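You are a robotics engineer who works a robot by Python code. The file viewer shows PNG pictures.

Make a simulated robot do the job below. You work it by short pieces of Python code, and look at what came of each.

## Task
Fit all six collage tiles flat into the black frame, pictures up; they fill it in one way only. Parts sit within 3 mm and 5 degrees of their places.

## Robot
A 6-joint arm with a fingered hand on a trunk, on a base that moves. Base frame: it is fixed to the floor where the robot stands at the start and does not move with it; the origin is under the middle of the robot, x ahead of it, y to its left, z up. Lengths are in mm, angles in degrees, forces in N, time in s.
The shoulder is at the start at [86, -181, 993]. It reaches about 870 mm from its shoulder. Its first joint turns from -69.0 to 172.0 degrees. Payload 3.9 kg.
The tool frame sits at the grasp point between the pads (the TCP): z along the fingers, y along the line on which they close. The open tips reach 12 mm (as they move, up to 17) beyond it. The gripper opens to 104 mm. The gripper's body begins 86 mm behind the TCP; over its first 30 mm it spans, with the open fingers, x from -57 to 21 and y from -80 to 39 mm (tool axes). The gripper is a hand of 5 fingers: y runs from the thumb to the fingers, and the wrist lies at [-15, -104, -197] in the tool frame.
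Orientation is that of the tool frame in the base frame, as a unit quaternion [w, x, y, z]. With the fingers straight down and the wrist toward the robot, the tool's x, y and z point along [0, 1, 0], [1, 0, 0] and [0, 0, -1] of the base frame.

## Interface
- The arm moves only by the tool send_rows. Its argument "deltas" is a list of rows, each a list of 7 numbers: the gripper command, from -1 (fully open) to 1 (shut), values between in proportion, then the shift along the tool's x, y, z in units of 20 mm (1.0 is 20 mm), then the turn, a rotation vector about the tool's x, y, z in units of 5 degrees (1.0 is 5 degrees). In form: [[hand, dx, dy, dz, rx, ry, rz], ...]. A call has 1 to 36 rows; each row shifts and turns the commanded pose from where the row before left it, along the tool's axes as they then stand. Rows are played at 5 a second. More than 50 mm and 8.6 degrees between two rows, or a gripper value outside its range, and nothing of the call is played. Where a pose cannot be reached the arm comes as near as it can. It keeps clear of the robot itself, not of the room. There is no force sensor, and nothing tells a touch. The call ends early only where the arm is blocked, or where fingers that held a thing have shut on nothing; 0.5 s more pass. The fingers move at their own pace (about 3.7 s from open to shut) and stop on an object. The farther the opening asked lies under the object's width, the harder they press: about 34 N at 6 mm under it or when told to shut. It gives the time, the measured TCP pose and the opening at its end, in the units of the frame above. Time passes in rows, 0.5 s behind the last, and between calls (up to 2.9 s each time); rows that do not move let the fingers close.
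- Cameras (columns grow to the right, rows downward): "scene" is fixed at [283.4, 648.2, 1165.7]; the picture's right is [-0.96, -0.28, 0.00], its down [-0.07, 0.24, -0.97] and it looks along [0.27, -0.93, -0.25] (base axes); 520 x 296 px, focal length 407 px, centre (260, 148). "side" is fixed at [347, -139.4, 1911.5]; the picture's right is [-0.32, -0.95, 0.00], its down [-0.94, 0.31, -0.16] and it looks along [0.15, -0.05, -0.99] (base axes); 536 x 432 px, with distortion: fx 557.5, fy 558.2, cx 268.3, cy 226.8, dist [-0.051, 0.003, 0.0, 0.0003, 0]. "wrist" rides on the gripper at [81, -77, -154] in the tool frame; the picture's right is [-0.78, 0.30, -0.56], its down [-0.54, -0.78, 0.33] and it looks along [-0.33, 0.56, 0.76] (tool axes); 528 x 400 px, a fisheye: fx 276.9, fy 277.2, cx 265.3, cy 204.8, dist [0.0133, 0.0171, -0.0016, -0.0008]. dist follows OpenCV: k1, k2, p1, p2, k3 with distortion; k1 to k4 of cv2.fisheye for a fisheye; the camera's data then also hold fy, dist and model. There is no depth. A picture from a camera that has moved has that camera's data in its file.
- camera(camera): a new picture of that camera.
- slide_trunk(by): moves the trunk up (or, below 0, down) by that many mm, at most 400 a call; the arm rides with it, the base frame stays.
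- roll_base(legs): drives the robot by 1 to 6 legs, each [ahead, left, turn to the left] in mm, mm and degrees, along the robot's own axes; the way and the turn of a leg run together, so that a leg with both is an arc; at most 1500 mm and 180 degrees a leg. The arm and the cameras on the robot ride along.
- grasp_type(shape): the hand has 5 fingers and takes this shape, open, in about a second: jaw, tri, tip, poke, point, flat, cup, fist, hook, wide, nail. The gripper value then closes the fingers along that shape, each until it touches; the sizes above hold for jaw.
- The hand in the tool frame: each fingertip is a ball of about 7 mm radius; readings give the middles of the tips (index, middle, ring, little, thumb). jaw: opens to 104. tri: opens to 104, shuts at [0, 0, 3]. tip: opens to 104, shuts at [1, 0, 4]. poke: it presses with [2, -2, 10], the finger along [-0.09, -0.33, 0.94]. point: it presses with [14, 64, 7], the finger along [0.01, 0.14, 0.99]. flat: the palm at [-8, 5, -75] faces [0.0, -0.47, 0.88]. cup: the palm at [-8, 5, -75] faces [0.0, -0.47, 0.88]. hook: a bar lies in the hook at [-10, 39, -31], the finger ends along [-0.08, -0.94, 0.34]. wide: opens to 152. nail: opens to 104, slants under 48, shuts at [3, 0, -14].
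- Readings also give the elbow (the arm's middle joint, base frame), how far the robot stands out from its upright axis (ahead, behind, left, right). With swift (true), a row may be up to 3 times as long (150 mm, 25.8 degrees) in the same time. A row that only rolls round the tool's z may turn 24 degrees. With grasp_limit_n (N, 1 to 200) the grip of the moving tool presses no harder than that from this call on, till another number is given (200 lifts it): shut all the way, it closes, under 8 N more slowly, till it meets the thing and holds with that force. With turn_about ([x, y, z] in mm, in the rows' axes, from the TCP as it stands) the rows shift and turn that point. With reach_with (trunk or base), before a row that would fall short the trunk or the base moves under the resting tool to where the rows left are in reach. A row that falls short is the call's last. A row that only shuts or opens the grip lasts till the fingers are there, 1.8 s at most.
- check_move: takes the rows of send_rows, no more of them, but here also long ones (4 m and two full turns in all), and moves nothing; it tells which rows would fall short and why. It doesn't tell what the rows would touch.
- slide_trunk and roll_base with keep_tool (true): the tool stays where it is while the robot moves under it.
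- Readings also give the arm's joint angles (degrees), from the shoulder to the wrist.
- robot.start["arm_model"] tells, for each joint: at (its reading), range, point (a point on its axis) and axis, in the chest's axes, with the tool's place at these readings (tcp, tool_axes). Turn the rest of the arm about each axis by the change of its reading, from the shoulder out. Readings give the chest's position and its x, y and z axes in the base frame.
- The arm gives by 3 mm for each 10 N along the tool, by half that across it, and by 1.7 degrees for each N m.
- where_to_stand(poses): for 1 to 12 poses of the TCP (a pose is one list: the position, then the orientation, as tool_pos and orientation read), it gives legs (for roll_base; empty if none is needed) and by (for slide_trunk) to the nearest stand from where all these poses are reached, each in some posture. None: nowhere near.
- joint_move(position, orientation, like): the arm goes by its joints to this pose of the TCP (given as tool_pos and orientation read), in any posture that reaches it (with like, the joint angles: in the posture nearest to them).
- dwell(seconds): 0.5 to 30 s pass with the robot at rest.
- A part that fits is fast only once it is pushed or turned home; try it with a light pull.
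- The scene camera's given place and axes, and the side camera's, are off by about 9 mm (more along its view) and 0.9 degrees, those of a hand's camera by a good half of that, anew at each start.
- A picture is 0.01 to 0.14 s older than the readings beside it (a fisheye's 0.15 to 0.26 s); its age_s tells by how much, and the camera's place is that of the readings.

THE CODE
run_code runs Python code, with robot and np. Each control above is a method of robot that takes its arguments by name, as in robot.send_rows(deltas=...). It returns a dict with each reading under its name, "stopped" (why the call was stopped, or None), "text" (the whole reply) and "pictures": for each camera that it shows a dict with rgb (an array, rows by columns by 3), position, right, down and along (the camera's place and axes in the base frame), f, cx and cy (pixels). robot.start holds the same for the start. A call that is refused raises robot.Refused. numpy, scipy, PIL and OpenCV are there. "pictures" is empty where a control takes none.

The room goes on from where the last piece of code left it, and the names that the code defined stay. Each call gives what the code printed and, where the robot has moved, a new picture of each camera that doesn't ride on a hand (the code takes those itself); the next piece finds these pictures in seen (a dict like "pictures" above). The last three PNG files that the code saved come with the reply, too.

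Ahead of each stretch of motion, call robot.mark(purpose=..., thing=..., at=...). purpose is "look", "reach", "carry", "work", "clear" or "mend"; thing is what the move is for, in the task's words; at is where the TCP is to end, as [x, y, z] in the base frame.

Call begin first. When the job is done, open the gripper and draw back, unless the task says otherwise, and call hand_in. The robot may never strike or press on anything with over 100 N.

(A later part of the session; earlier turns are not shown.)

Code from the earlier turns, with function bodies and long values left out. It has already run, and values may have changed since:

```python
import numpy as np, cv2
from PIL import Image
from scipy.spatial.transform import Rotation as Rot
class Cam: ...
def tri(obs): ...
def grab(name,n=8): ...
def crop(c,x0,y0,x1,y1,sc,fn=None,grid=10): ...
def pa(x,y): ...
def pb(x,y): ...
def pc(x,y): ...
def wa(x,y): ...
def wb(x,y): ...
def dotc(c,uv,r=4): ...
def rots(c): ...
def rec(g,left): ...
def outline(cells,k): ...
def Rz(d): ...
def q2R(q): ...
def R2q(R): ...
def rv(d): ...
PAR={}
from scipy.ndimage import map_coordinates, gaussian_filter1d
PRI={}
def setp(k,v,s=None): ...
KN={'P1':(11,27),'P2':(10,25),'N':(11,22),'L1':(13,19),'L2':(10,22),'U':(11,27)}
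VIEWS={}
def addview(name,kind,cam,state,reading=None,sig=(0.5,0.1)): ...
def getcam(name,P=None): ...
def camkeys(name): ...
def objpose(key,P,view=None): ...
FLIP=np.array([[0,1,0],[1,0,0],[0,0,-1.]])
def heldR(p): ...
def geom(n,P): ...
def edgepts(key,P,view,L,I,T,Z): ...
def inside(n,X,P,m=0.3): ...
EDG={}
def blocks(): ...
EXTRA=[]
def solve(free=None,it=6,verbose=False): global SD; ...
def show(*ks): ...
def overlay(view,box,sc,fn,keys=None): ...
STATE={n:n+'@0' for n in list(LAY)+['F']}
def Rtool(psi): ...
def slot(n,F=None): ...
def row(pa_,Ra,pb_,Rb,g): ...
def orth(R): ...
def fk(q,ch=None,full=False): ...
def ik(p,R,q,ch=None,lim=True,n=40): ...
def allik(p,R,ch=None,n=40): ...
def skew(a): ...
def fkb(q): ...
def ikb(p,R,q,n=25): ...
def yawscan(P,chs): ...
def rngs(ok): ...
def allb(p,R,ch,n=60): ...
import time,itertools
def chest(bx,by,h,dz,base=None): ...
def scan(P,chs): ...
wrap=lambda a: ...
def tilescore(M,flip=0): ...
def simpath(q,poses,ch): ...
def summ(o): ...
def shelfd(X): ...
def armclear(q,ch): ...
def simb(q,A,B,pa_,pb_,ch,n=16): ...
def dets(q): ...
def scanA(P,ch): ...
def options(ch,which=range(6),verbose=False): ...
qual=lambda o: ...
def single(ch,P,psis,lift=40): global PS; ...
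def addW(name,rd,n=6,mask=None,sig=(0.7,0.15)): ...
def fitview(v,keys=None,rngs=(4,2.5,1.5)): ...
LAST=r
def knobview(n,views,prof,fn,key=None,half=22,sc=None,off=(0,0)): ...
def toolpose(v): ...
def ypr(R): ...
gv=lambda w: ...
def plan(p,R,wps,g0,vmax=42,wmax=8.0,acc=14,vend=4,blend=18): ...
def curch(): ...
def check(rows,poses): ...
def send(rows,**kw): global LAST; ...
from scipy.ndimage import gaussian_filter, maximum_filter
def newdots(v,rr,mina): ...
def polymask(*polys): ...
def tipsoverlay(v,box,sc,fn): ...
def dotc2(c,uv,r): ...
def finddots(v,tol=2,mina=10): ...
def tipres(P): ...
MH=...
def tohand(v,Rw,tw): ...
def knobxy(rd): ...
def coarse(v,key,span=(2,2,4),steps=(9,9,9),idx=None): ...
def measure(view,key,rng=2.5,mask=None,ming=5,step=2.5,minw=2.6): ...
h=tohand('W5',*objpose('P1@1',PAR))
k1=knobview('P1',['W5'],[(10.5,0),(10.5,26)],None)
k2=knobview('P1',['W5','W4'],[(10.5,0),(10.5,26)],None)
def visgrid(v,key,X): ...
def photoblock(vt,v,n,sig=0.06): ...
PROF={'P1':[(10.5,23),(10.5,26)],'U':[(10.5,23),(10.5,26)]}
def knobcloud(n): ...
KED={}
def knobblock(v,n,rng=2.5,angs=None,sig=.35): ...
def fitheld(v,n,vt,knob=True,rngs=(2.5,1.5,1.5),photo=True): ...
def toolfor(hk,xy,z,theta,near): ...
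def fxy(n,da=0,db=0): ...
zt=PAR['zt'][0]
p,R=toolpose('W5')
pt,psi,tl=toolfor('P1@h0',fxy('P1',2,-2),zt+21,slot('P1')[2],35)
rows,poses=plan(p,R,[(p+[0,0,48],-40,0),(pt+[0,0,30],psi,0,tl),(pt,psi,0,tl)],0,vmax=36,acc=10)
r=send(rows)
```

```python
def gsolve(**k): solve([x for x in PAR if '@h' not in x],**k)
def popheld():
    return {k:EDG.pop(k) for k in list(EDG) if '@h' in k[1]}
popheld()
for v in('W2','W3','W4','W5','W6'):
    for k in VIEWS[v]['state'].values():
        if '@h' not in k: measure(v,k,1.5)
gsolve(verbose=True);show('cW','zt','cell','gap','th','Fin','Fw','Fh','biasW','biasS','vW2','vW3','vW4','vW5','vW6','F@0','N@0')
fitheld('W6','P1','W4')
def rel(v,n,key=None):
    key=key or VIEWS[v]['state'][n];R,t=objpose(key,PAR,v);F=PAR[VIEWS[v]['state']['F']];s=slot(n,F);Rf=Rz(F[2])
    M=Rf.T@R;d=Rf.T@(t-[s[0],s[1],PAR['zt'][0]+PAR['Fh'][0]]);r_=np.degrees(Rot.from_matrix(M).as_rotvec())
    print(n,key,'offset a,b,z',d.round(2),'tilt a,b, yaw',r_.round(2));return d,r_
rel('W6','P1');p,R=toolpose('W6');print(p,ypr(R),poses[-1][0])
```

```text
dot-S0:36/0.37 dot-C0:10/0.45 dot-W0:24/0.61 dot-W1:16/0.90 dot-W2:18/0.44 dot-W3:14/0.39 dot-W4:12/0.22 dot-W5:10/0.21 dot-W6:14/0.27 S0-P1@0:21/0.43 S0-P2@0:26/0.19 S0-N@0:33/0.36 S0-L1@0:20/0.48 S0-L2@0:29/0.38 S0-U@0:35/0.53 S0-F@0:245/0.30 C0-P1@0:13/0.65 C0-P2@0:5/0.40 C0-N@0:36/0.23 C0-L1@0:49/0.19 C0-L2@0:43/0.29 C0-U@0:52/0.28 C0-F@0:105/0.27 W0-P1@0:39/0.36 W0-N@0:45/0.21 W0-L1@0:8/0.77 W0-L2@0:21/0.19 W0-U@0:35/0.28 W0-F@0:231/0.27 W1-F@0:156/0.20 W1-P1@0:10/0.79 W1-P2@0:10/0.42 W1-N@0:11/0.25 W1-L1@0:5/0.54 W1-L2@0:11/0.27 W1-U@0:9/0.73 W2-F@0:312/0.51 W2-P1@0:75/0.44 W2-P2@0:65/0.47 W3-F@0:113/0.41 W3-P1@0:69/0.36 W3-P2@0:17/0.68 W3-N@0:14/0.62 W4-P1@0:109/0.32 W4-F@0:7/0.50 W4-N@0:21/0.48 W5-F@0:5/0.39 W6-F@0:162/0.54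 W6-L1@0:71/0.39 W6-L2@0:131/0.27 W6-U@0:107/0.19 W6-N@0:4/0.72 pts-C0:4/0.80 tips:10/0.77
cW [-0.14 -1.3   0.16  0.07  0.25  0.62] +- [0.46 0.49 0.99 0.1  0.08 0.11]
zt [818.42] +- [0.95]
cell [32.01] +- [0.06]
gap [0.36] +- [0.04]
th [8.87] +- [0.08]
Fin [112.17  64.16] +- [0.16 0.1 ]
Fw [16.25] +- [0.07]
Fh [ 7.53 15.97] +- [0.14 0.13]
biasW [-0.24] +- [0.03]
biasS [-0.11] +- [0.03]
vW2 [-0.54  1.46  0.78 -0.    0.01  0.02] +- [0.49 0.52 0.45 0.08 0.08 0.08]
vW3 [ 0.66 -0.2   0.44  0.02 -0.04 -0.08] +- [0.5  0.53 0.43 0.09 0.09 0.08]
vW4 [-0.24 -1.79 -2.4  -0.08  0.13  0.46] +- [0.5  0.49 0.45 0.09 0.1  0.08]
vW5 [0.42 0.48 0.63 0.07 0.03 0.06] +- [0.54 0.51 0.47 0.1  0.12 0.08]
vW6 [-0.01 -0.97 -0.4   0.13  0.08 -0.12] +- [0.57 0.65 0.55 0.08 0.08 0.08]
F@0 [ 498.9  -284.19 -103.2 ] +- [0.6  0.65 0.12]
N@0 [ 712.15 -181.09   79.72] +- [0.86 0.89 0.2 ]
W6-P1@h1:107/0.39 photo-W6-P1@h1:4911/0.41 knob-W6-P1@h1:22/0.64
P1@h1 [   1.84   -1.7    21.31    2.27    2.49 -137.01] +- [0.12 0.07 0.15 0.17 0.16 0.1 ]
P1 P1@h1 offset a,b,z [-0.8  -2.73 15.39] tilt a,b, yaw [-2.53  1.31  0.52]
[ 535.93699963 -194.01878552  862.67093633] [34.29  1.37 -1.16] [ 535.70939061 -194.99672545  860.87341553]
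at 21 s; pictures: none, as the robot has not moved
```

```python
import inspect
GAM=2.2
def measure(view,key,rng=2.5,mask=None,ming=5,step=2.5,minw=2.6):
    c=getcam(view);n=key.split('@')[0];R,t=objpose(key,PAR,view);rows=[]
    for l,(V,z0,z1) in enumerate(geom(n,PAR)):
        for i in range(len(V)):
            A,B=V[i],V[(i+1)%len(V)];d=(B-A)/np.linalg.norm(B-A);nw=R@np.array([d[1],-d[0],0])
            mid=R@np.r_[(A+B)/2,z1]+t;vis=(c.pos-mid)@nw>0
            uv=c.proj([R@np.r_[A,z1]+t,R@np.r_[B,z1]+t,mid,R@np.r_[(A+B)/2,z0]+t,mid+R@np.r_[d,0]]);ln=np.linalg.norm(uv[1]-uv[0])
            tg=uv[4]-uv[2];tg/=np.linalg.norm(tg);dd=uv[3]-uv[2];wd=abs(tg[0]*dd[1]-tg[1]*dd[0])
            if n=='F': zs=[1] if not vis else ([0] if l==1 else [])
            else: zs=[1] if (not vis or wd<0.25) else ([0,1] if wd>minw else [])
            k=int((min(ln,600)-5)/step)
            if k<1: continue
            for z in zs:
                for tt in np.linspace(3/ln,1-3/ln,k): rows.append((l,i,tt,z,vis))
    if not rows: EDG.pop((view,key),None);return 0
    rows=np.array(rows);L,I,T,Z,VS=rows[:,0].astype(int),rows[:,1].astype(int),rows[:,2],rows[:,3].astype(int),rows[:,4]>0
    X=edgepts(key,PAR,view,L,I,T,Z);uv=c.proj(X);tg=c.proj(edgepts(key,PAR,view,L,I,T+1e-3,Z))-uv
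    tg/=np.linalg.norm(tg,axis=1,keepdims=True);nm=np.c_[-tg[:,1],tg[:,0]]
    H,W=c.img.shape[:2];ok=(uv[:,0]>5)&(uv[:,0]<W-6)&(uv[:,1]>5)&(uv[:,1]<H-6)&(np.hypot(uv[:,0]-W/2,uv[:,1]-H/2)<305)
    uc=np.clip(uv,0,[W-1,H-1]);dist=np.linalg.norm(X-c.pos,axis=1)
    for n2,k2 in VIEWS[view]['state'].items():
        R2,t2=objpose(k2,PAR,view)
        for o in ((0,) if k2==key else (-2,0,2.5)):
            dr=c.ray(uc+o*nm);Q=c.pos+dr[:,None]*(dist[:,None]-np.arange(1 if k2==key else -1,160,1.0)[None])[...,None]
            ok&=~inside(n2,(Q-t2)@R2,PAR,0.3 if k2==key else 0.01).any(1)
    mask=VIEWS[view].get('mask') if mask is None else mask
    if mask is not None: ok&=~mask[uc[:,1].round().astype(int),uc[:,0].round().astype(int)]
    s=np.arange(-rng-1,rng+1.01,0.1);prof=0;lin=(np.clip(c.img,0,255)/255.)**GAM
    for a in(-1,0,1):
        q=uc[:,None]+a*tg[:,None]+nm[:,None]*s[None,:,None]
        prof=prof+np.stack([map_coordinates(lin[...,ch].astype(float),[q[...,1],q[...,0]],order=3,mode='nearest') for ch in range(3)],-1)/3
    lev=np.maximum(prof.mean((1,2)),1e-3)[:,None,None]
    g=gaussian_filter1d(prof,4,axis=1,order=1,mode='nearest')*10*255/GAM*lev**(1/GAM-1)
    gl=g@np.array([.3,.59,.11]);gm=np.sqrt(gl**2+0.3*((g-gl[...,None])**2).sum(-1))
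    pk=np.zeros_like(gm,bool);pk[:,1:-1]=(gm[:,1:-1]>=gm[:,:-2])&(gm[:,1:-1]>gm[:,2:]);pk&=abs(s)[None]<=rng
    if n=='F': pk&=gl>0
    elif '@h' not in key:
        pk&=~((VS&(Z==1))[:,None]&(gl>.7*gm));pk&=~((VS&(Z==0))[:,None]&(gl<0))
    sc=gm*pk*np.exp(-0.5*(s/rng)**2);j=sc.argmax(1);ar=np.arange(len(j));ok&=(sc[ar,j]>0)&(gm[ar,j]>ming)
    if ok.sum()==0: EDG.pop((view,key),None);return 0
    EDG[(view,key)]=dict(L=L[ok],I=I[ok],T=T[ok],Z=Z[ok],VS=VS[ok],uv=(uv+nm*s[j][:,None])[ok],nm=nm[ok],sg=np.tanh(gl[ar,j]/40)[ok])
    return ok.sum()
def edgeres(v,key):
    e=EDG[(v,key)];r_=((getcam(v).proj(edgepts(key,PAR,v,e['L'],e['I'],e['T'],e['Z']))-e['uv'])*e['nm']).sum(1)+PAR['bias'+VIEWS[v]['kind']][0]*e['sg']
    print(v,key,' '.join('%d%d%s:%d/%.2f'%(l,i,'bt'[z],m.sum(),np.median(r_[m])) for l,i,z in sorted(set(zip(e['L'],e['I'],e['Z']))) for m in [(e['L']==l)&(e['I']==i)&(e['Z']==z)]))
popheld()
for GAM in(1.0,1.6,2.2):
    for v in VIEWS:
        for k in VIEWS[v]['state'].values():
            if '@h' not in k: measure(v,k,1.5)
    gsolve();print(GAM,np.mean(np.minimum(np.concatenate([f(PAR) for ks,f,rob,nm in blocks() if nm[0][0]=='W'])**2,4)))
    show('zt','cell','gap','th','Fin','Fw','Fh','biasW','biasS','biasC');edgeres('W6','F@0');edgeres('W2','F@0');edgeres('W6','L2@0');edgeres('W4','P1@0')
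```

```text
1.0 0.1741222718062565
zt [818.46] +- [0.95]
cell [32.] +- [0.06]
gap [0.35] +- [0.04]
th [8.86] +- [0.08]
Fin [112.15  64.16] +- [0.16 0.1 ]
Fw [16.25] +- [0.07]
Fh [ 7.51 15.93] +- [0.14 0.13]
biasW [-0.24] +- [0.03]
biasS [-0.11] +- [0.03]
biasC [-0.13] +- [0.03]
W6 F@0 02t:29/-0.13 03t:50/0.09 10b:26/-0.18 12t:41/0.02 13b:16/0.39
W2 F@0 00t:62/-0.20 01t:55/0.09 02t:49/0.08 10b:46/0.10 11b:45/0.12 12t:55/-0.16
W6 L2@0 00t:20/-0.02 01b:11/0.01 01t:11/0.02 02b:23/0.03 02t:23/0.00 03b:11/0.01 03t:11/-0.01 05t:21/-0.06
W4 P1@0 00b:14/0.06 00t:14/-0.03 01t:13/0.11 02b:13/-0.25 02t:5/0.17 03t:6/-0.04 04t:16/0.04 05t:28/0.06
1.6 0.1547829924214855
zt [818.5] +- [0.95]
cell [31.99] +- [0.06]
gap [0.31] +- [0.04]
th [8.83] +- [0.08]
Fin [112.2   64.21] +- [0.16 0.1 ]
Fw [16.19] +- [0.07]
Fh [ 7.17 16.06] +- [0.14 0.13]
biasW [-0.05] +- [0.03]
biasS [-0.02] +- [0.03]
biasC [-0.05] +- [0.03]
W6 F@0 02t:29/-0.12 03t:50/0.07 10b:26/-0.17 12t:41/-0.01 13b:16/0.28
W2 F@0 00t:62/-0.18 01t:55/0.15 02t:49/0.08 10b:46/0.07 11b:45/0.09 12t:55/-0.16
W6 L2@0 00t:20/0.07 01b:11/0.02 01t:11/0.00 02b:23/-0.00 02t:23/0.07 03b:11/-0.06 03t:11/0.04 05t:21/-0.00
W4 P1@0 00b:14/0.02 00t:14/0.06 01t:13/-0.07 02b:13/-0.17 02t:7/0.06 03t:6/0.01 04t:16/0.01 05t:28/-0.01
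2.2 0.16159045860254068
zt [818.48] +- [0.95]
cell [31.98] +- [0.06]
gap [0.29] +- [0.04]
th [8.8] +- [0.08]
Fin [112.22  64.21] +- [0.16 0.1 ]
Fw [16.16] +- [0.07]
Fh [ 7.01 16.13] +- [0.14 0.13]
biasW [0.11] +- [0.03]
biasS [0.07] +- [0.03]
biasC [0.02] +- [0.03]
W6 F@0 02t:29/-0.05 03t:50/0.09 10b:26/-0.12 12t:41/-0.02 13b:16/0.26
W2 F@0 00t:62/-0.14 01t:55/0.09 02t:49/0.02 10b:46/0.12 11b:45/0.11 12t:55/-0.13
W6 L2@0 00t:20/0.10 01b:11/0.04 01t:11/-0.07 02b:23/-0.01 02t:23/0.13 03b:11/-0.02 03t:11/0.13 05t:21/-0.01
W4 P1@0 00b:14/0.05 00t:14/0.11 01t:13/-0.20 02b:13/-0.14 02t:10/-0.12 03t:6/0.02 04t:16/0.00 05t:28/-0.06
at 21 s; pictures: none, as the robot has not moved
```

```python
GAM=1.8
for v in VIEWS:
    for k in VIEWS[v]['state'].values():
        if '@h' not in k: measure(v,k,1.5)
PRI['cell']=(np.array([32.]),np.array([.02]));PRI['th']=(np.array([9.]),np.array([.15]));PRI['Fh']=(np.array([7,16.]),np.array([.15,.15]))
gsolve();show('cW','zt','cell','gap','th','Fin','Fw','Fh','biasW','F@0');fitheld('W6','P1','W4');rel('W6','P1')
def fine(v,n,steps,g=1):
    """steps: (a,b,z[,tilt a,tilt b,yaw]) of the held tile relative to its slot; one row each"""
    p,R=toolpose(v);h=PAR[VIEWS[v]['state'][n]];F=PAR[VIEWS[v]['state']['F']];s=slot(n,F);Rf=Rz(F[2]);poses=[(p,R)]
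    for x in steps:
        x=np.r_[x,np.zeros(6-len(x))];Rt=Rf@rv(x[3:])@heldR(h).T
        poses.append((np.array([s[0],s[1],PAR['zt'][0]+PAR['Fh'][0]])+Rf@x[:3]-Rt@h[:3],Rt))
    return [row(*poses[i],*poses[i+1],g) for i in range(len(steps))],poses
NV=[6]
def lookheld(n,vt,box=(140,170,360,380),**kw):
    NV[0]+=1;v='W%d'%NV[0];old=STATE[n];key='%s@h%d'%(n,NV[0]);setp(key,PAR[old],[2,2,2,3,3,3]);STATE[n]=key;popheld()
    addW(v,LAST,mask=MH,sig=(1.0,.25));stat=[k for k in STATE.values() if '@h' not in k]
    finddots(v,4);fitview(v,[STATE['F']],(4,2));fitview(v,stat,(2,1.5));fitheld(v,n,vt,**kw);h=popheld();fitview(v,stat,(1.5,));solve(['v'+v],verbose=True);EDG.update(h);show('v'+v)
    overlay(v,box,6,'b.png');rel(v,n);p,R=toolpose(v);print('tool',p.round(2),ypr(R));return v
rows,poses=fine('W6','P1',[(.8,-2.2,14,-1,.5,.2),(1.6,-1.8,11),(1.6,-1.6,6),(1.3,-1.3,2),(.6,-.6,.6),(-.2,.2,.2),(-.7,.7,0)])
robot.mark(purpose='carry',thing='collage tile with the red spool',at=poses[-1][0].tolist())
r=send(rows);print('aim',poses[-1][0].round(2),ypr(poses[-1][1]))
v=lookheld('P1','W4')
```

```text
cW [-0.12 -1.36  0.14  0.06  0.23  0.62] +- [0.45 0.48 0.99 0.1  0.08 0.11]
zt [818.45] +- [0.91]
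cell [32.] +- [0.02]
gap [0.31] +- [0.03]
th [8.86] +- [0.07]
Fin [112.24  64.23] +- [0.12 0.07]
Fw [16.2] +- [0.06]
Fh [ 7.05 16.07] +- [0.1 0.1]
biasW [-0.] +- [0.03]
F@0 [ 499.01 -284.08 -103.2 ] +- [0.6  0.65 0.12]
W6-P1@h1:107/0.38 photo-W6-P1@h1:4923/0.41 knob-W6-P1@h1:22/0.63
P1@h1 [   1.71   -1.59   21.51    2.12    2.42 -137.08] +- [0.12 0.08 0.15 0.18 0.17 0.1 ]
P1 P1@h1 offset a,b,z [-0.81 -2.6  15.66] tilt a,b, yaw [-2.36  1.26  0.45]
stopped None t 22.4 pos [539.0, -196.7, 848.1] ypr [34.31 -0.63 -3.16] w 9.9 tips [[9.0, 10.8, 3.5], [-9.3, 8.7, 3.7], [1.4, -15.8, 2.7]] q [-12.5, 2.1, 0.0, 116.9, 13.3, -66.6, -21.2] [-439.0, 18.0]
["joints allow a turn about the tool's z of: [0.0, -90.0]"]
aim [ 538.43 -194.13  847.11] [33.88 -0.41 -3.19]
cam in tool [  82.2  -78.  -152.6]
W7-P1@h7:99/0.39 photo-W7-P1@h7:4938/0.47 knob-W7-P1@h7:24/0.43
P1@h7 [   1.96   -1.72   21.44    2.86    2.3  -136.82] +- [0.12 0.08 0.15 0.18 0.17 0.1 ]
dot-W7:10/0.57 W7-F@0:171/0.39 W7-N@0:7/0.38 W7-L1@0:74/0.38 W7-L2@0:150/0.37 W7-U@0:85/0.04
vW7 [-0.96 -0.28 -0.26  0.09  0.04 -0.06] +- [0.1  0.07 0.06 0.02 0.03 0.01]
P1 P1@h7 offset a,b,z [ 1.36 -0.36 -0.64] tilt a,b, yaw [-0.36  0.34  0.64]
tool [ 537.16 -195.92  846.41] [34.25 -0.66 -3.24]
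at 22 s; pictures: scene, side, b.png
```

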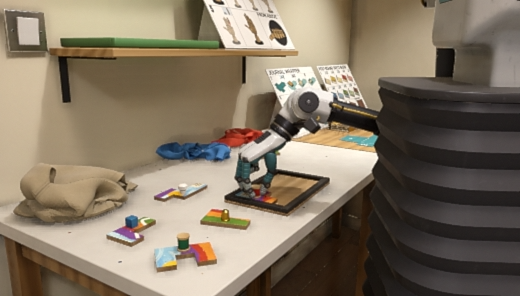

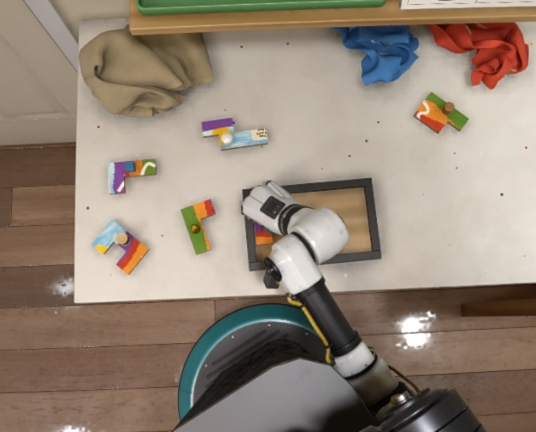

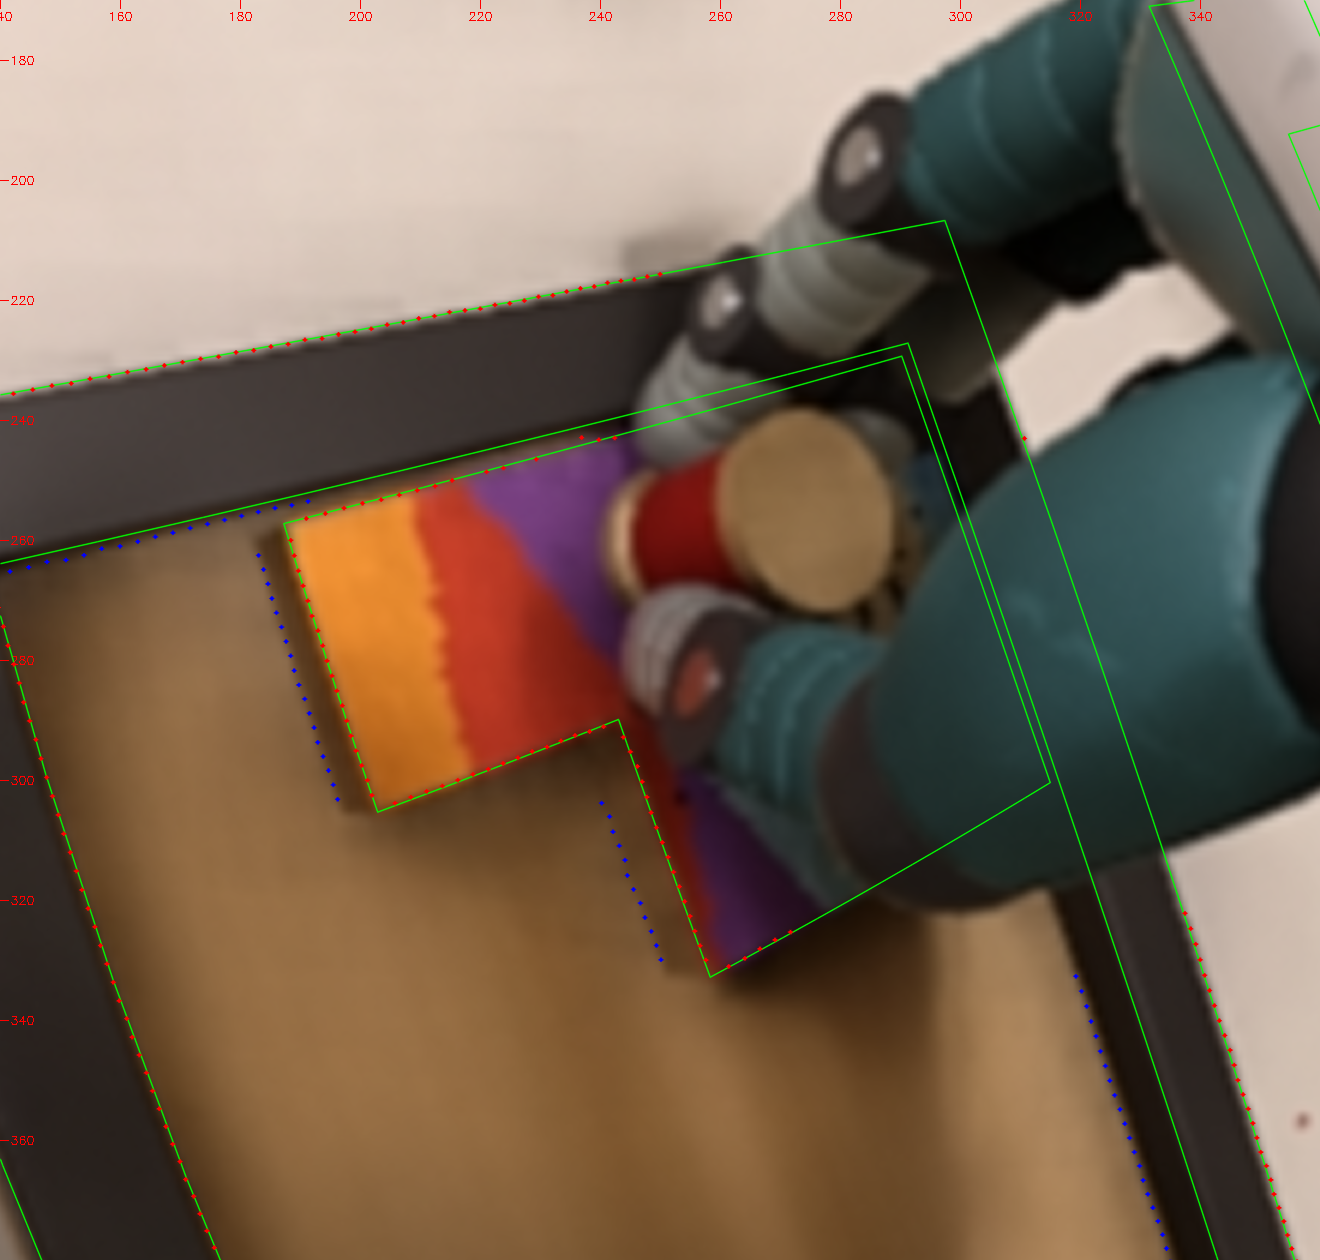

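```python
rows,poses=fine(v,'P1',[(.3,.1,-.5,-.3,.3,.3),(-.8,.6,-.5,-.3,.3,0)])
r=send(rows);print('aim',poses[-1][0].round(2),ypr(poses[-1][1]))
v=lookheld('P1','W4')
```

```text
stopped None t 23.1 pos [540.4, -194.7, 847.6] ypr [33.54 -0.5  -3.11] w 9.9 tips [[9.0, 10.8, 3.5], [-9.3, 8.7, 3.7], [0.3, -16.3, 2.7]] q [-12.2, 1.4, 0.0, 116.8, 12.4, -66.7, -20.7] [-439.0, 18.0]
["joints allow a turn about the tool's z of: [0.0, -90.0]"]
aim [ 538.57 -194.03  846.55] [33.61 -0.75 -3.28]
cam in tool [  82.9  -77.3 -154.6]
W8-P1@h8:96/0.39 photo-W8-P1@h8:4935/0.47 knob-W8-P1@h8:24/0.46
P1@h8 [   2.04   -1.88   21.26    2.89    2.29 -136.67] +- [0.13 0.08 0.15 0.19 0.17 0.1 ]
dot-W8:8/0.96 W8-F@0:166/0.74 W8-N@0:8/0.38 W8-L1@0:73/0.37 W8-L2@0:152/1.11 W8-U@0:85/0.75
vW8 [-0.04  2.89 -0.44  0.1  -0.22 -0.06] +- [0.12 0.08 0.08 0.02 0.03 0.01]
P1 P1@h8 offset a,b,z [1.07 0.01 0.34] tilt a,b, yaw [-0.56  0.46  0.29]
tool [ 537.83 -195.76  847.22] [33.74 -0.56 -3.07]
at 23 s; pictures: scene, side, b.png
```

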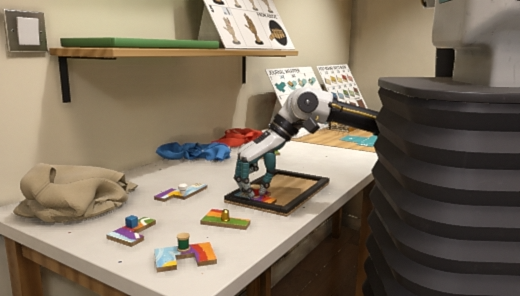

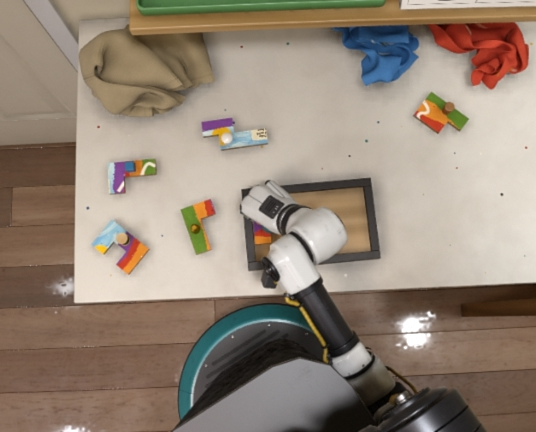

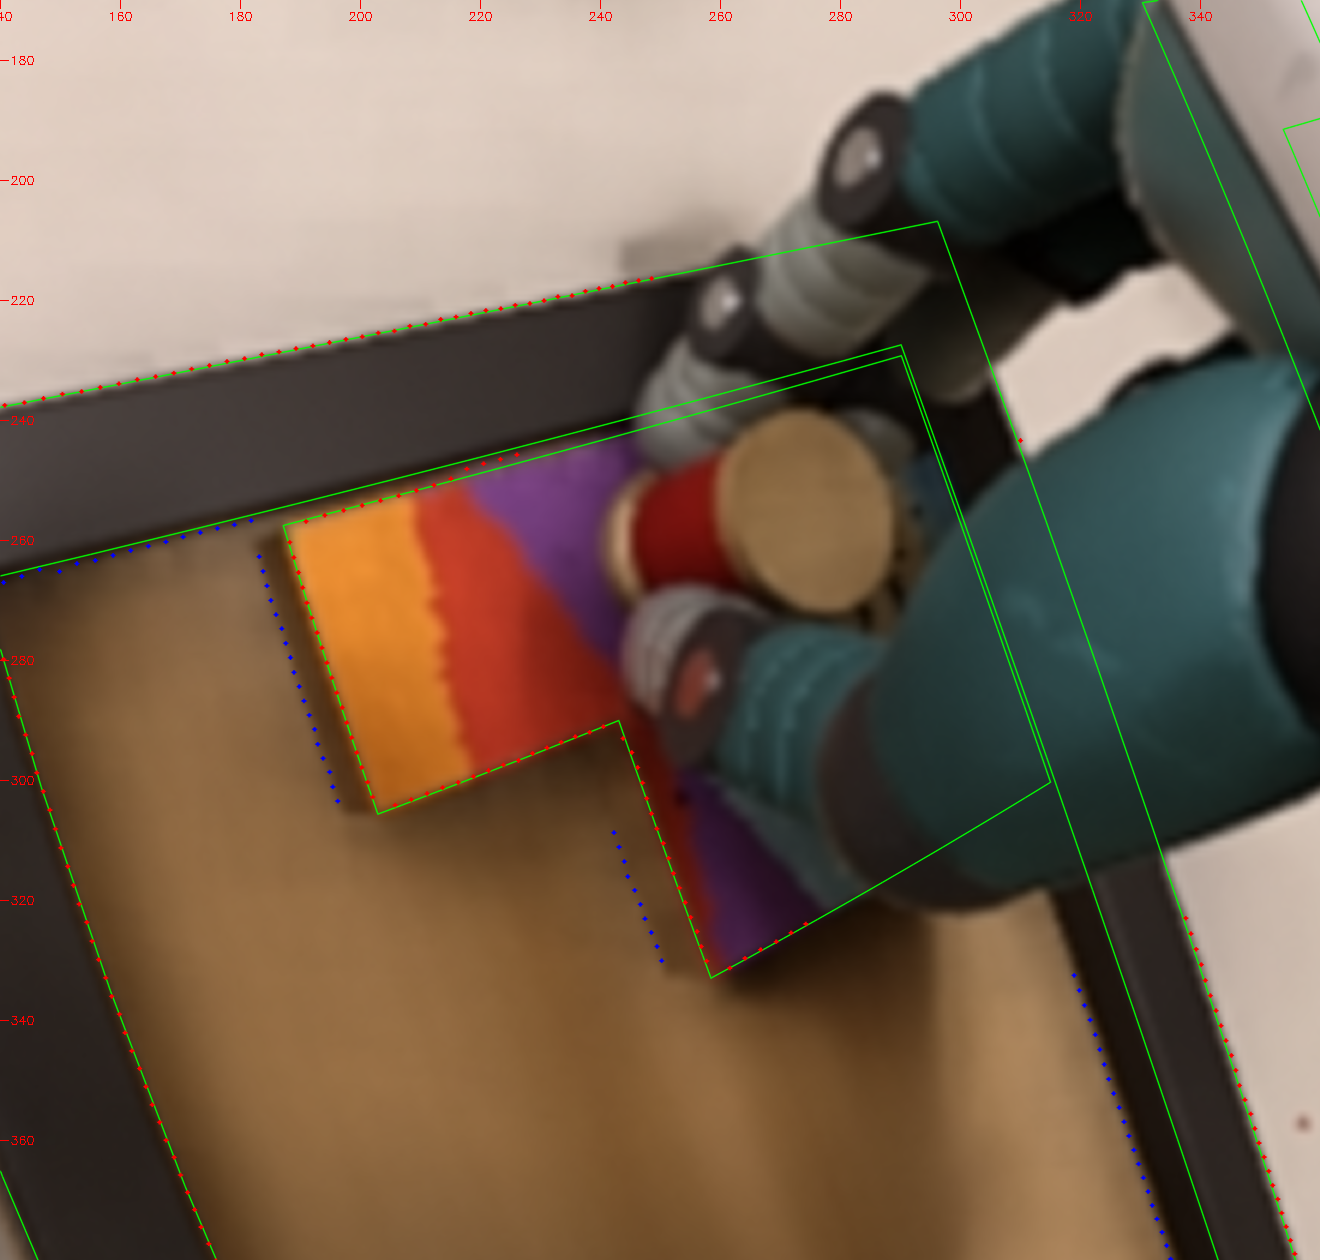

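```python
hh=popheld()
for v_,k in(('W7','F@7'),('W8','F@8')):
    setp(k,PAR['F@0']);EDG.pop((v_,'F@0'));VIEWS[v_]['state']['F']=k;stat=[x for x in VIEWS[v_]['state'].values() if '@h' not in x]
    for rg in(2.5,2,1.5):
        finddots(v_,3)
        for x in stat:measure(v_,x,rg)
        solve(['v'+v_,k],verbose=rg==1.5)
    show(k,'v'+v_);print(Rz(103.2)[:2,:2]@(PAR[k]-PAR['F@0'])[:2]);rel(v_,'P1');print(toolpose(v_)[0]);edgeres(v_,k)
STATE['F']='F@8'
overlay('W8',(0,0,528,400),3,'a.png')
crop(getcam('W8'),160,225,260,285,14,'b.png');crop(getcam('W6'),160,225,260,285,14,'c.png')
```

```text
dot-W7:10/0.54 W7-N@0:7/0.41 W7-L1@0:74/0.39 W7-L2@0:149/0.37 W7-U@0:85/0.34 W7-F@7:170/0.38
F@7 [ 498.89 -284.09 -103.22] +- [0.09 0.06 0.05]
vW7 [-1.04 -0.24 -0.29  0.09  0.05 -0.05] +- [0.13 0.09 0.07 0.02 0.03 0.01]
[ 0.03991392 -0.11280989]
P1 P1@h7 offset a,b,z [ 1.33 -0.33 -0.65] tilt a,b, yaw [-0.35  0.35  0.65]
[ 537.10339571 -195.93254275  846.39915825]
W7 F@7 02t:32/-0.20 03t:51/0.10 10b:27/-0.21 12t:42/-0.01 13b:18/0.30
dot-W8:10/0.37 W8-N@0:8/0.38 W8-L1@0:74/0.38 W8-L2@0:152/0.37 W8-U@0:85/0.35 W8-F@8:166/0.39
F@8 [ 499.45 -283.25 -103.25] +- [0.09 0.06 0.05]
vW8 [-0.9   2.12  0.45  0.08 -0.06 -0.11] +- [0.13 0.09 0.07 0.02 0.03 0.01]
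[-0.90469983  0.24233721]
P1 P1@h8 offset a,b,z [ 1.06  0.19 -0.25] tilt a,b, yaw [-0.41  0.39  0.31]
[ 538.46922897 -194.96401897  846.63104098]
W8 F@8 02t:32/-0.21 03t:51/0.10 10b:27/-0.20 12t:40/-0.00 13b:16/0.50
at 23 s; pictures: a.png, b.png, c.png
```

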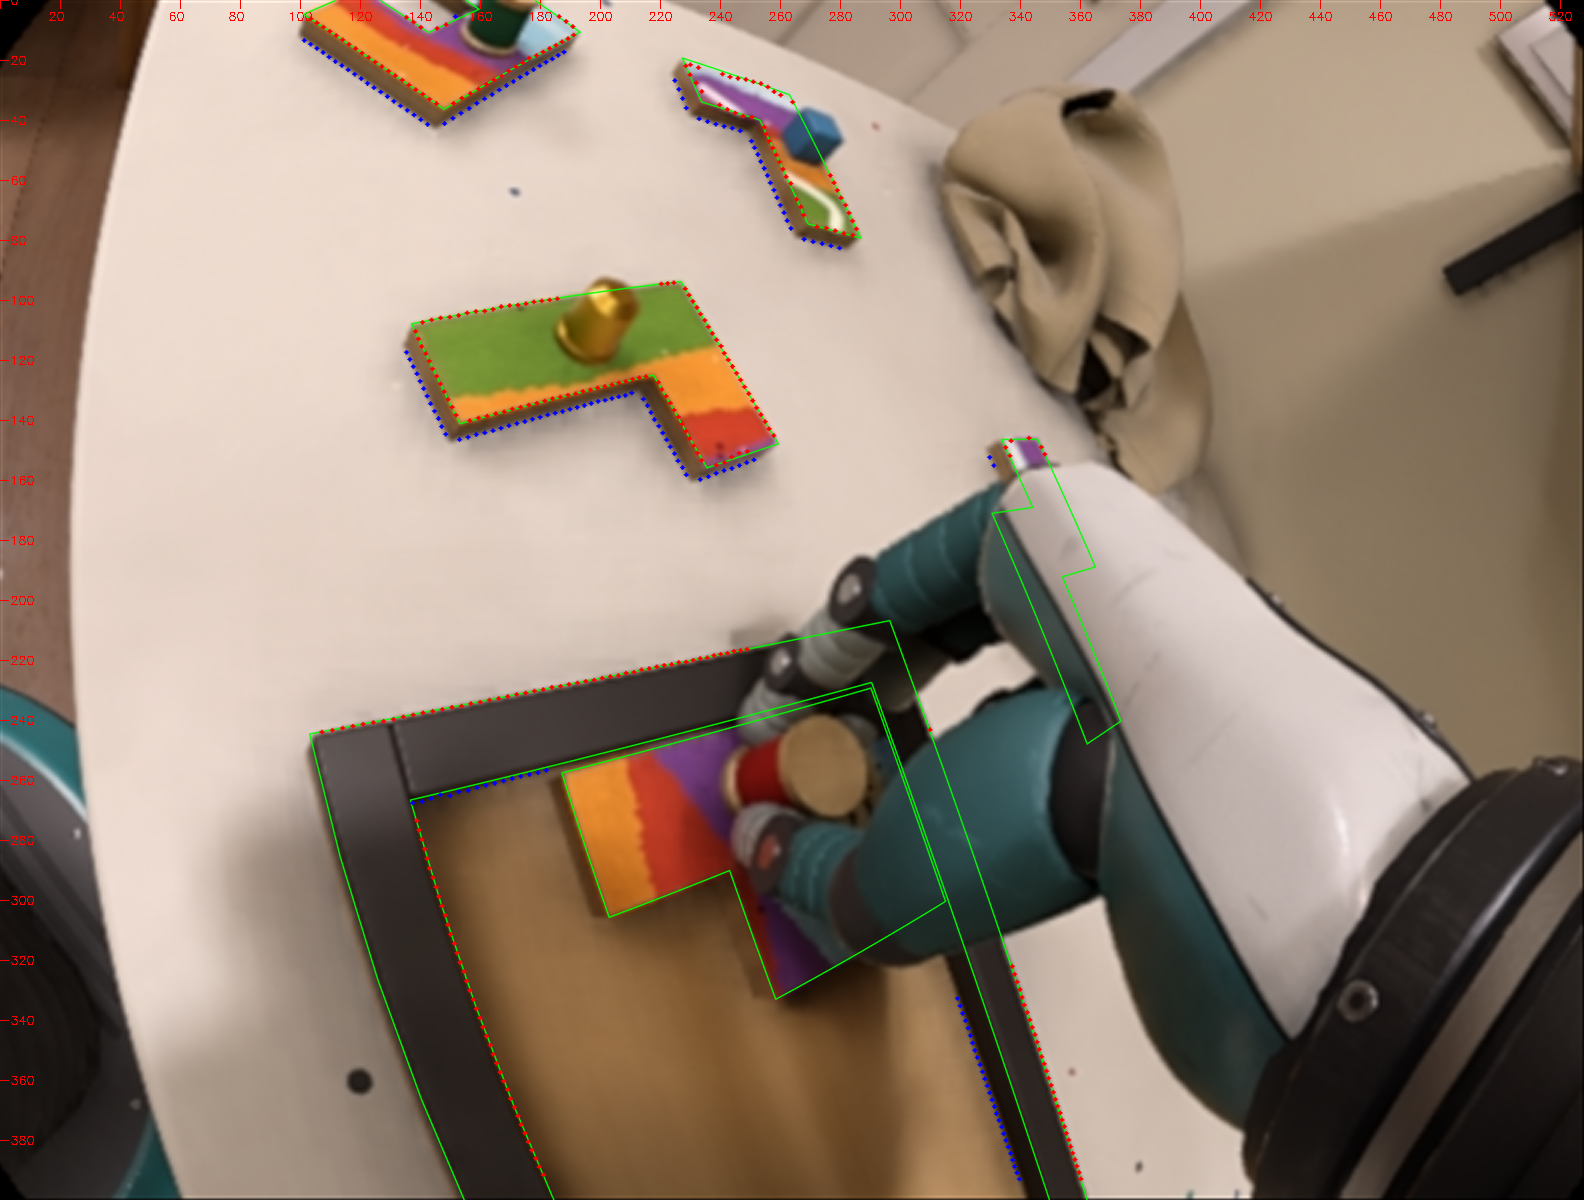

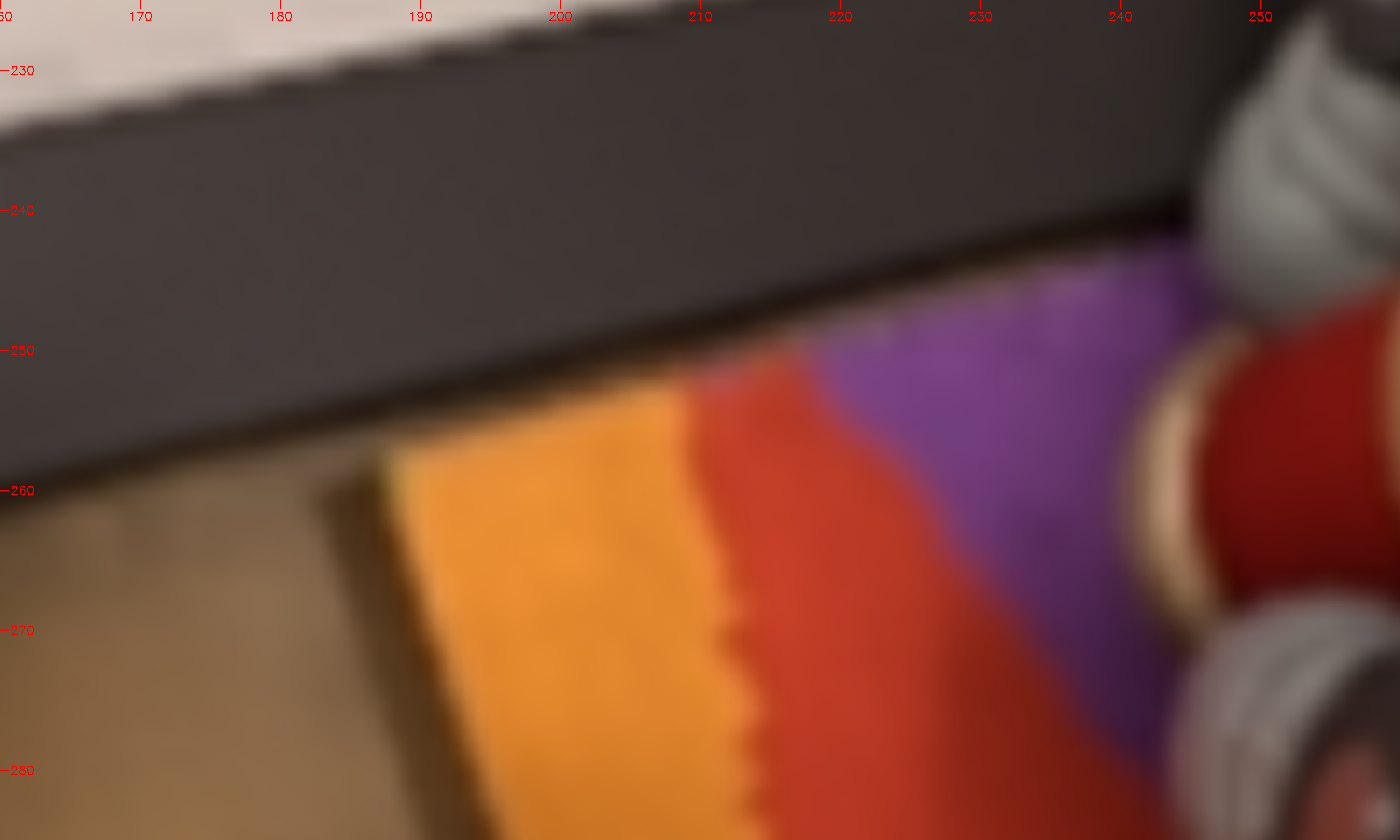

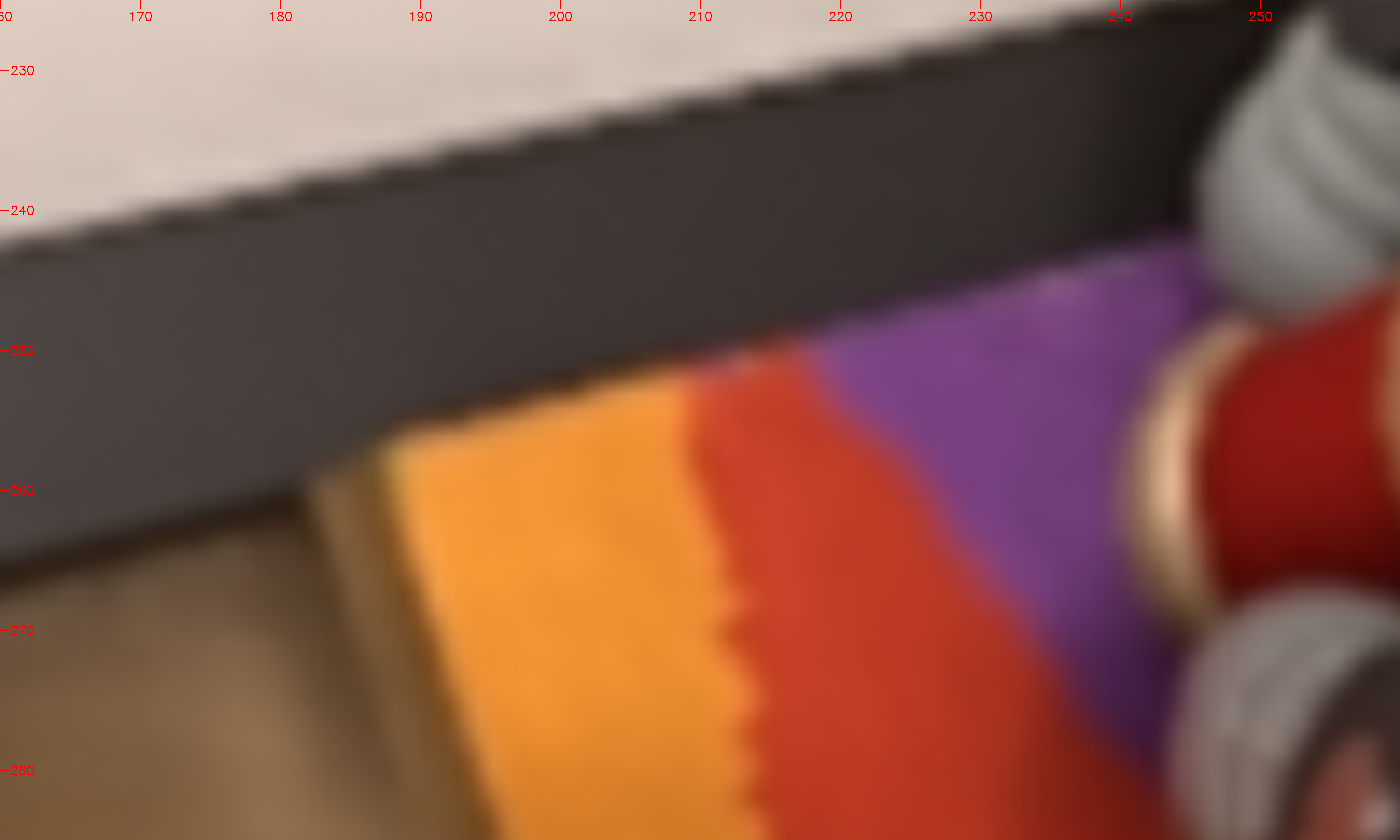

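```python
def lookheld(n,vt,box=(140,170,360,380),**kw):
    NV[0]+=1;v='W%d'%NV[0];old=STATE[n];key='%s@h%d'%(n,NV[0]);setp(key,PAR[old],[2,2,2,3,3,3]);STATE[n]=key;popheld()
    addW(v,LAST,mask=MH,sig=(1.2,.25));fitheld(v,n,vt,**kw);h=popheld();fitscene(v);EDG.update(h)
    overlay(v,box,6,'b.png');rel(v,n);p,R=toolpose(v);print('tool',p.round(2),ypr(R));return v
def fitscene(v,newframe=True):
    """camera from the fixed things; frame and the tiles in it get new poses"""
    S=VIEWS[v]['state'];free=['v'+v];F0=PAR[S['F']].copy();ins=[n for n in S if '@in' in S[n]]
    finddots(v,4);fitview(v,[k for k in S.values() if '@h' not in k and '@in' not in k],(4,2.5))
    if newframe:
        for n in ['F']+ins:
            k='%s@%s%s'%(n,'' if n=='F' else 'in',v[1:]);EDG.pop((v,S[n]),None);setp(k,PAR[S[n]],[.7,.7,.4]);S[n]=STATE[n]=k;free.append(k)
    for i,rg in enumerate((2.5,1.8,1.3)):
        finddots(v,3)
        for x in S.values():
            if '@h' not in x: measure(v,x,rg)
        solve(free,verbose=i==2)
    show('v'+v);F=PAR[S['F']];print('frame moved',(Rz(-F0[2])[:2,:2]@(F-F0)[:2]).round(2),round(F[2]-F0[2],2))
    for n in ins: rel(v,n)
v='W8'
rows,poses=fine(v,'P1',[(.9,.2,1.0,-.3,.3,.2),(-.6,.5,1.0,-.2,.2,0)])
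r=send(rows);print('aim',poses[-1][0].round(2),ypr(poses[-1][1]))
v=lookheld('P1','W4')
```

```text
stopped None t 23.6 pos [540.7, -193.1, 848.6] ypr [33.38 -0.51 -3.11] w 9.9 tips [[9.0, 10.8, 3.5], [-9.3, 8.7, 3.7], [0.3, -16.3, 2.7]] q [-12.2, 1.1, 0.0, 116.8, 12.3, -66.8, -20.8] [-439.0, 18.0]
["joints allow a turn about the tool's z of: [0.0, -90.0]"]
aim [ 539.09 -193.34  847.89] [33.42 -0.91 -3.35]
cam in tool [  81.8  -78.  -155.1]
W9-P1@h9:103/0.40 photo-W9-P1@h9:4947/0.45 knob-W9-P1@h9:24/0.49
P1@h9 [   2.07   -1.87   21.21    2.9     2.28 -136.69] +- [0.12 0.07 0.15 0.17 0.16 0.1 ]
dot-W9:10/0.52 W9-N@0:7/0.41 W9-L1@0:73/0.39 W9-L2@0:151/0.36 W9-U@0:87/0.02 W9-F@9:166/0.40
vW9 [-1.58  1.65  1.84  0.04  0.08 -0.  ] +- [0.13 0.09 0.07 0.02 0.03 0.01]
frame moved [-1.08  0.33] -0.07
P1 P1@h9 offset a,b,z [0.77 0.41 0.11] tilt a,b, yaw [-0.42  0.45  0.17]
tool [ 539.43 -193.86  846.95] [33.53 -0.63 -3.19]
at 24 s; pictures: scene, side, b.png
```

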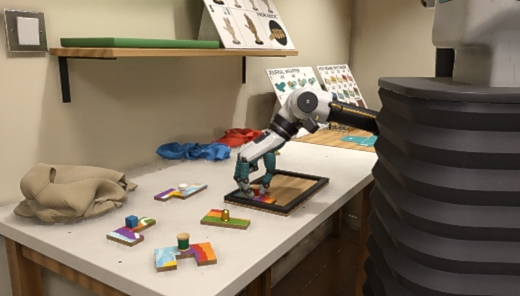

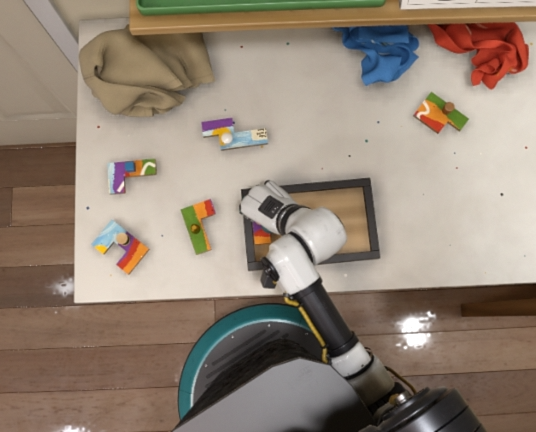

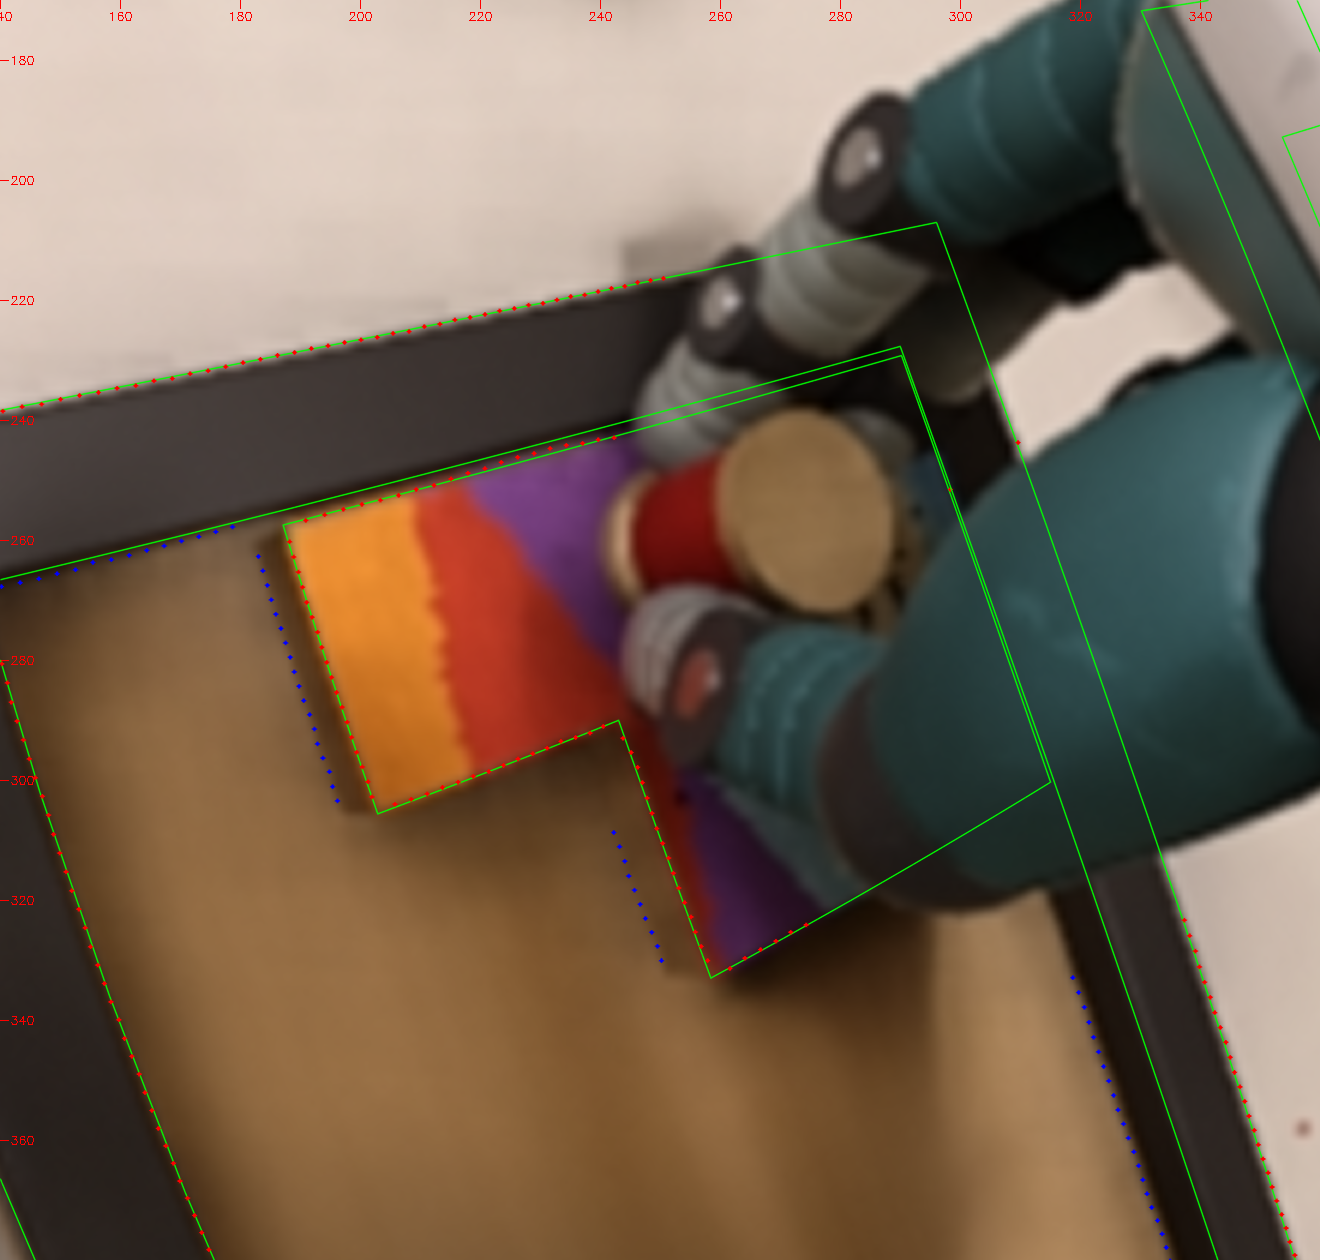

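```python
rows,poses=fine(v,'P1',[(.77,.3,2.3,-.4,.4,.15),(.77,.3,2.3,-.4,.4,.15),(-.2,.3,2.3,-.4,.4,.05)])
r=send(rows);print('aim',poses[-1][0].round(2),ypr(poses[-1][1]))
v=lookheld('P1','W4');edgeres(v,STATE['F'])
```

```text
stopped None t 25.0 pos [538.8, -191.8, 849.9] ypr [32.97 -0.98 -3.25] w 8.9 tips [[8.8, 9.9, 5.1], [-8.2, 8.9, 3.6], [1.2, -15.7, 2.9]] q [-12.1, 0.5, 0.0, 116.9, 11.1, -66.9, -20.7] [-439.0, 18.0]
["joints allow a turn about the tool's z of: [0.0, -90.0]"]
aim [ 539.55 -192.87  849.14] [33.41 -0.69 -3.2 ]
cam in tool [  79.8  -78.1 -154. ]
W10-P1@h10:99/0.38 photo-W10-P1@h10:4926/0.46 knob-W10-P1@h10:24/0.78
P1@h10 [   2.16   -2.02   21.63    2.89    3.22 -136.3 ] +- [0.12 0.08 0.15 0.17 0.17 0.1 ]
dot-W10:10/1.23 W10-N@0:7/0.38 W10-L1@0:73/0.36 W10-L2@0:141/0.37 W10-U@0:88/0.38 W10-F@10:162/0.39
vW10 [-0.87 -0.78  1.81 -0.03  0.05 -0.1 ] +- [0.13 0.09 0.07 0.02 0.03 0.01]
frame moved [-1.02  0.04] 0.09
P1 P1@h10 offset a,b,z [0.47 0.46 1.08] tilt a,b, yaw [-0.86 -0.55 -0.04]
tool [ 539.79 -192.4   848.36] [33.05 -1.01 -3.31]
W10 F@10 02t:32/-0.20 03t:52/0.00 10b:27/-0.20 12t:40/0.01 13b:11/0.39
at 25 s; pictures: scene, side, b.png
```

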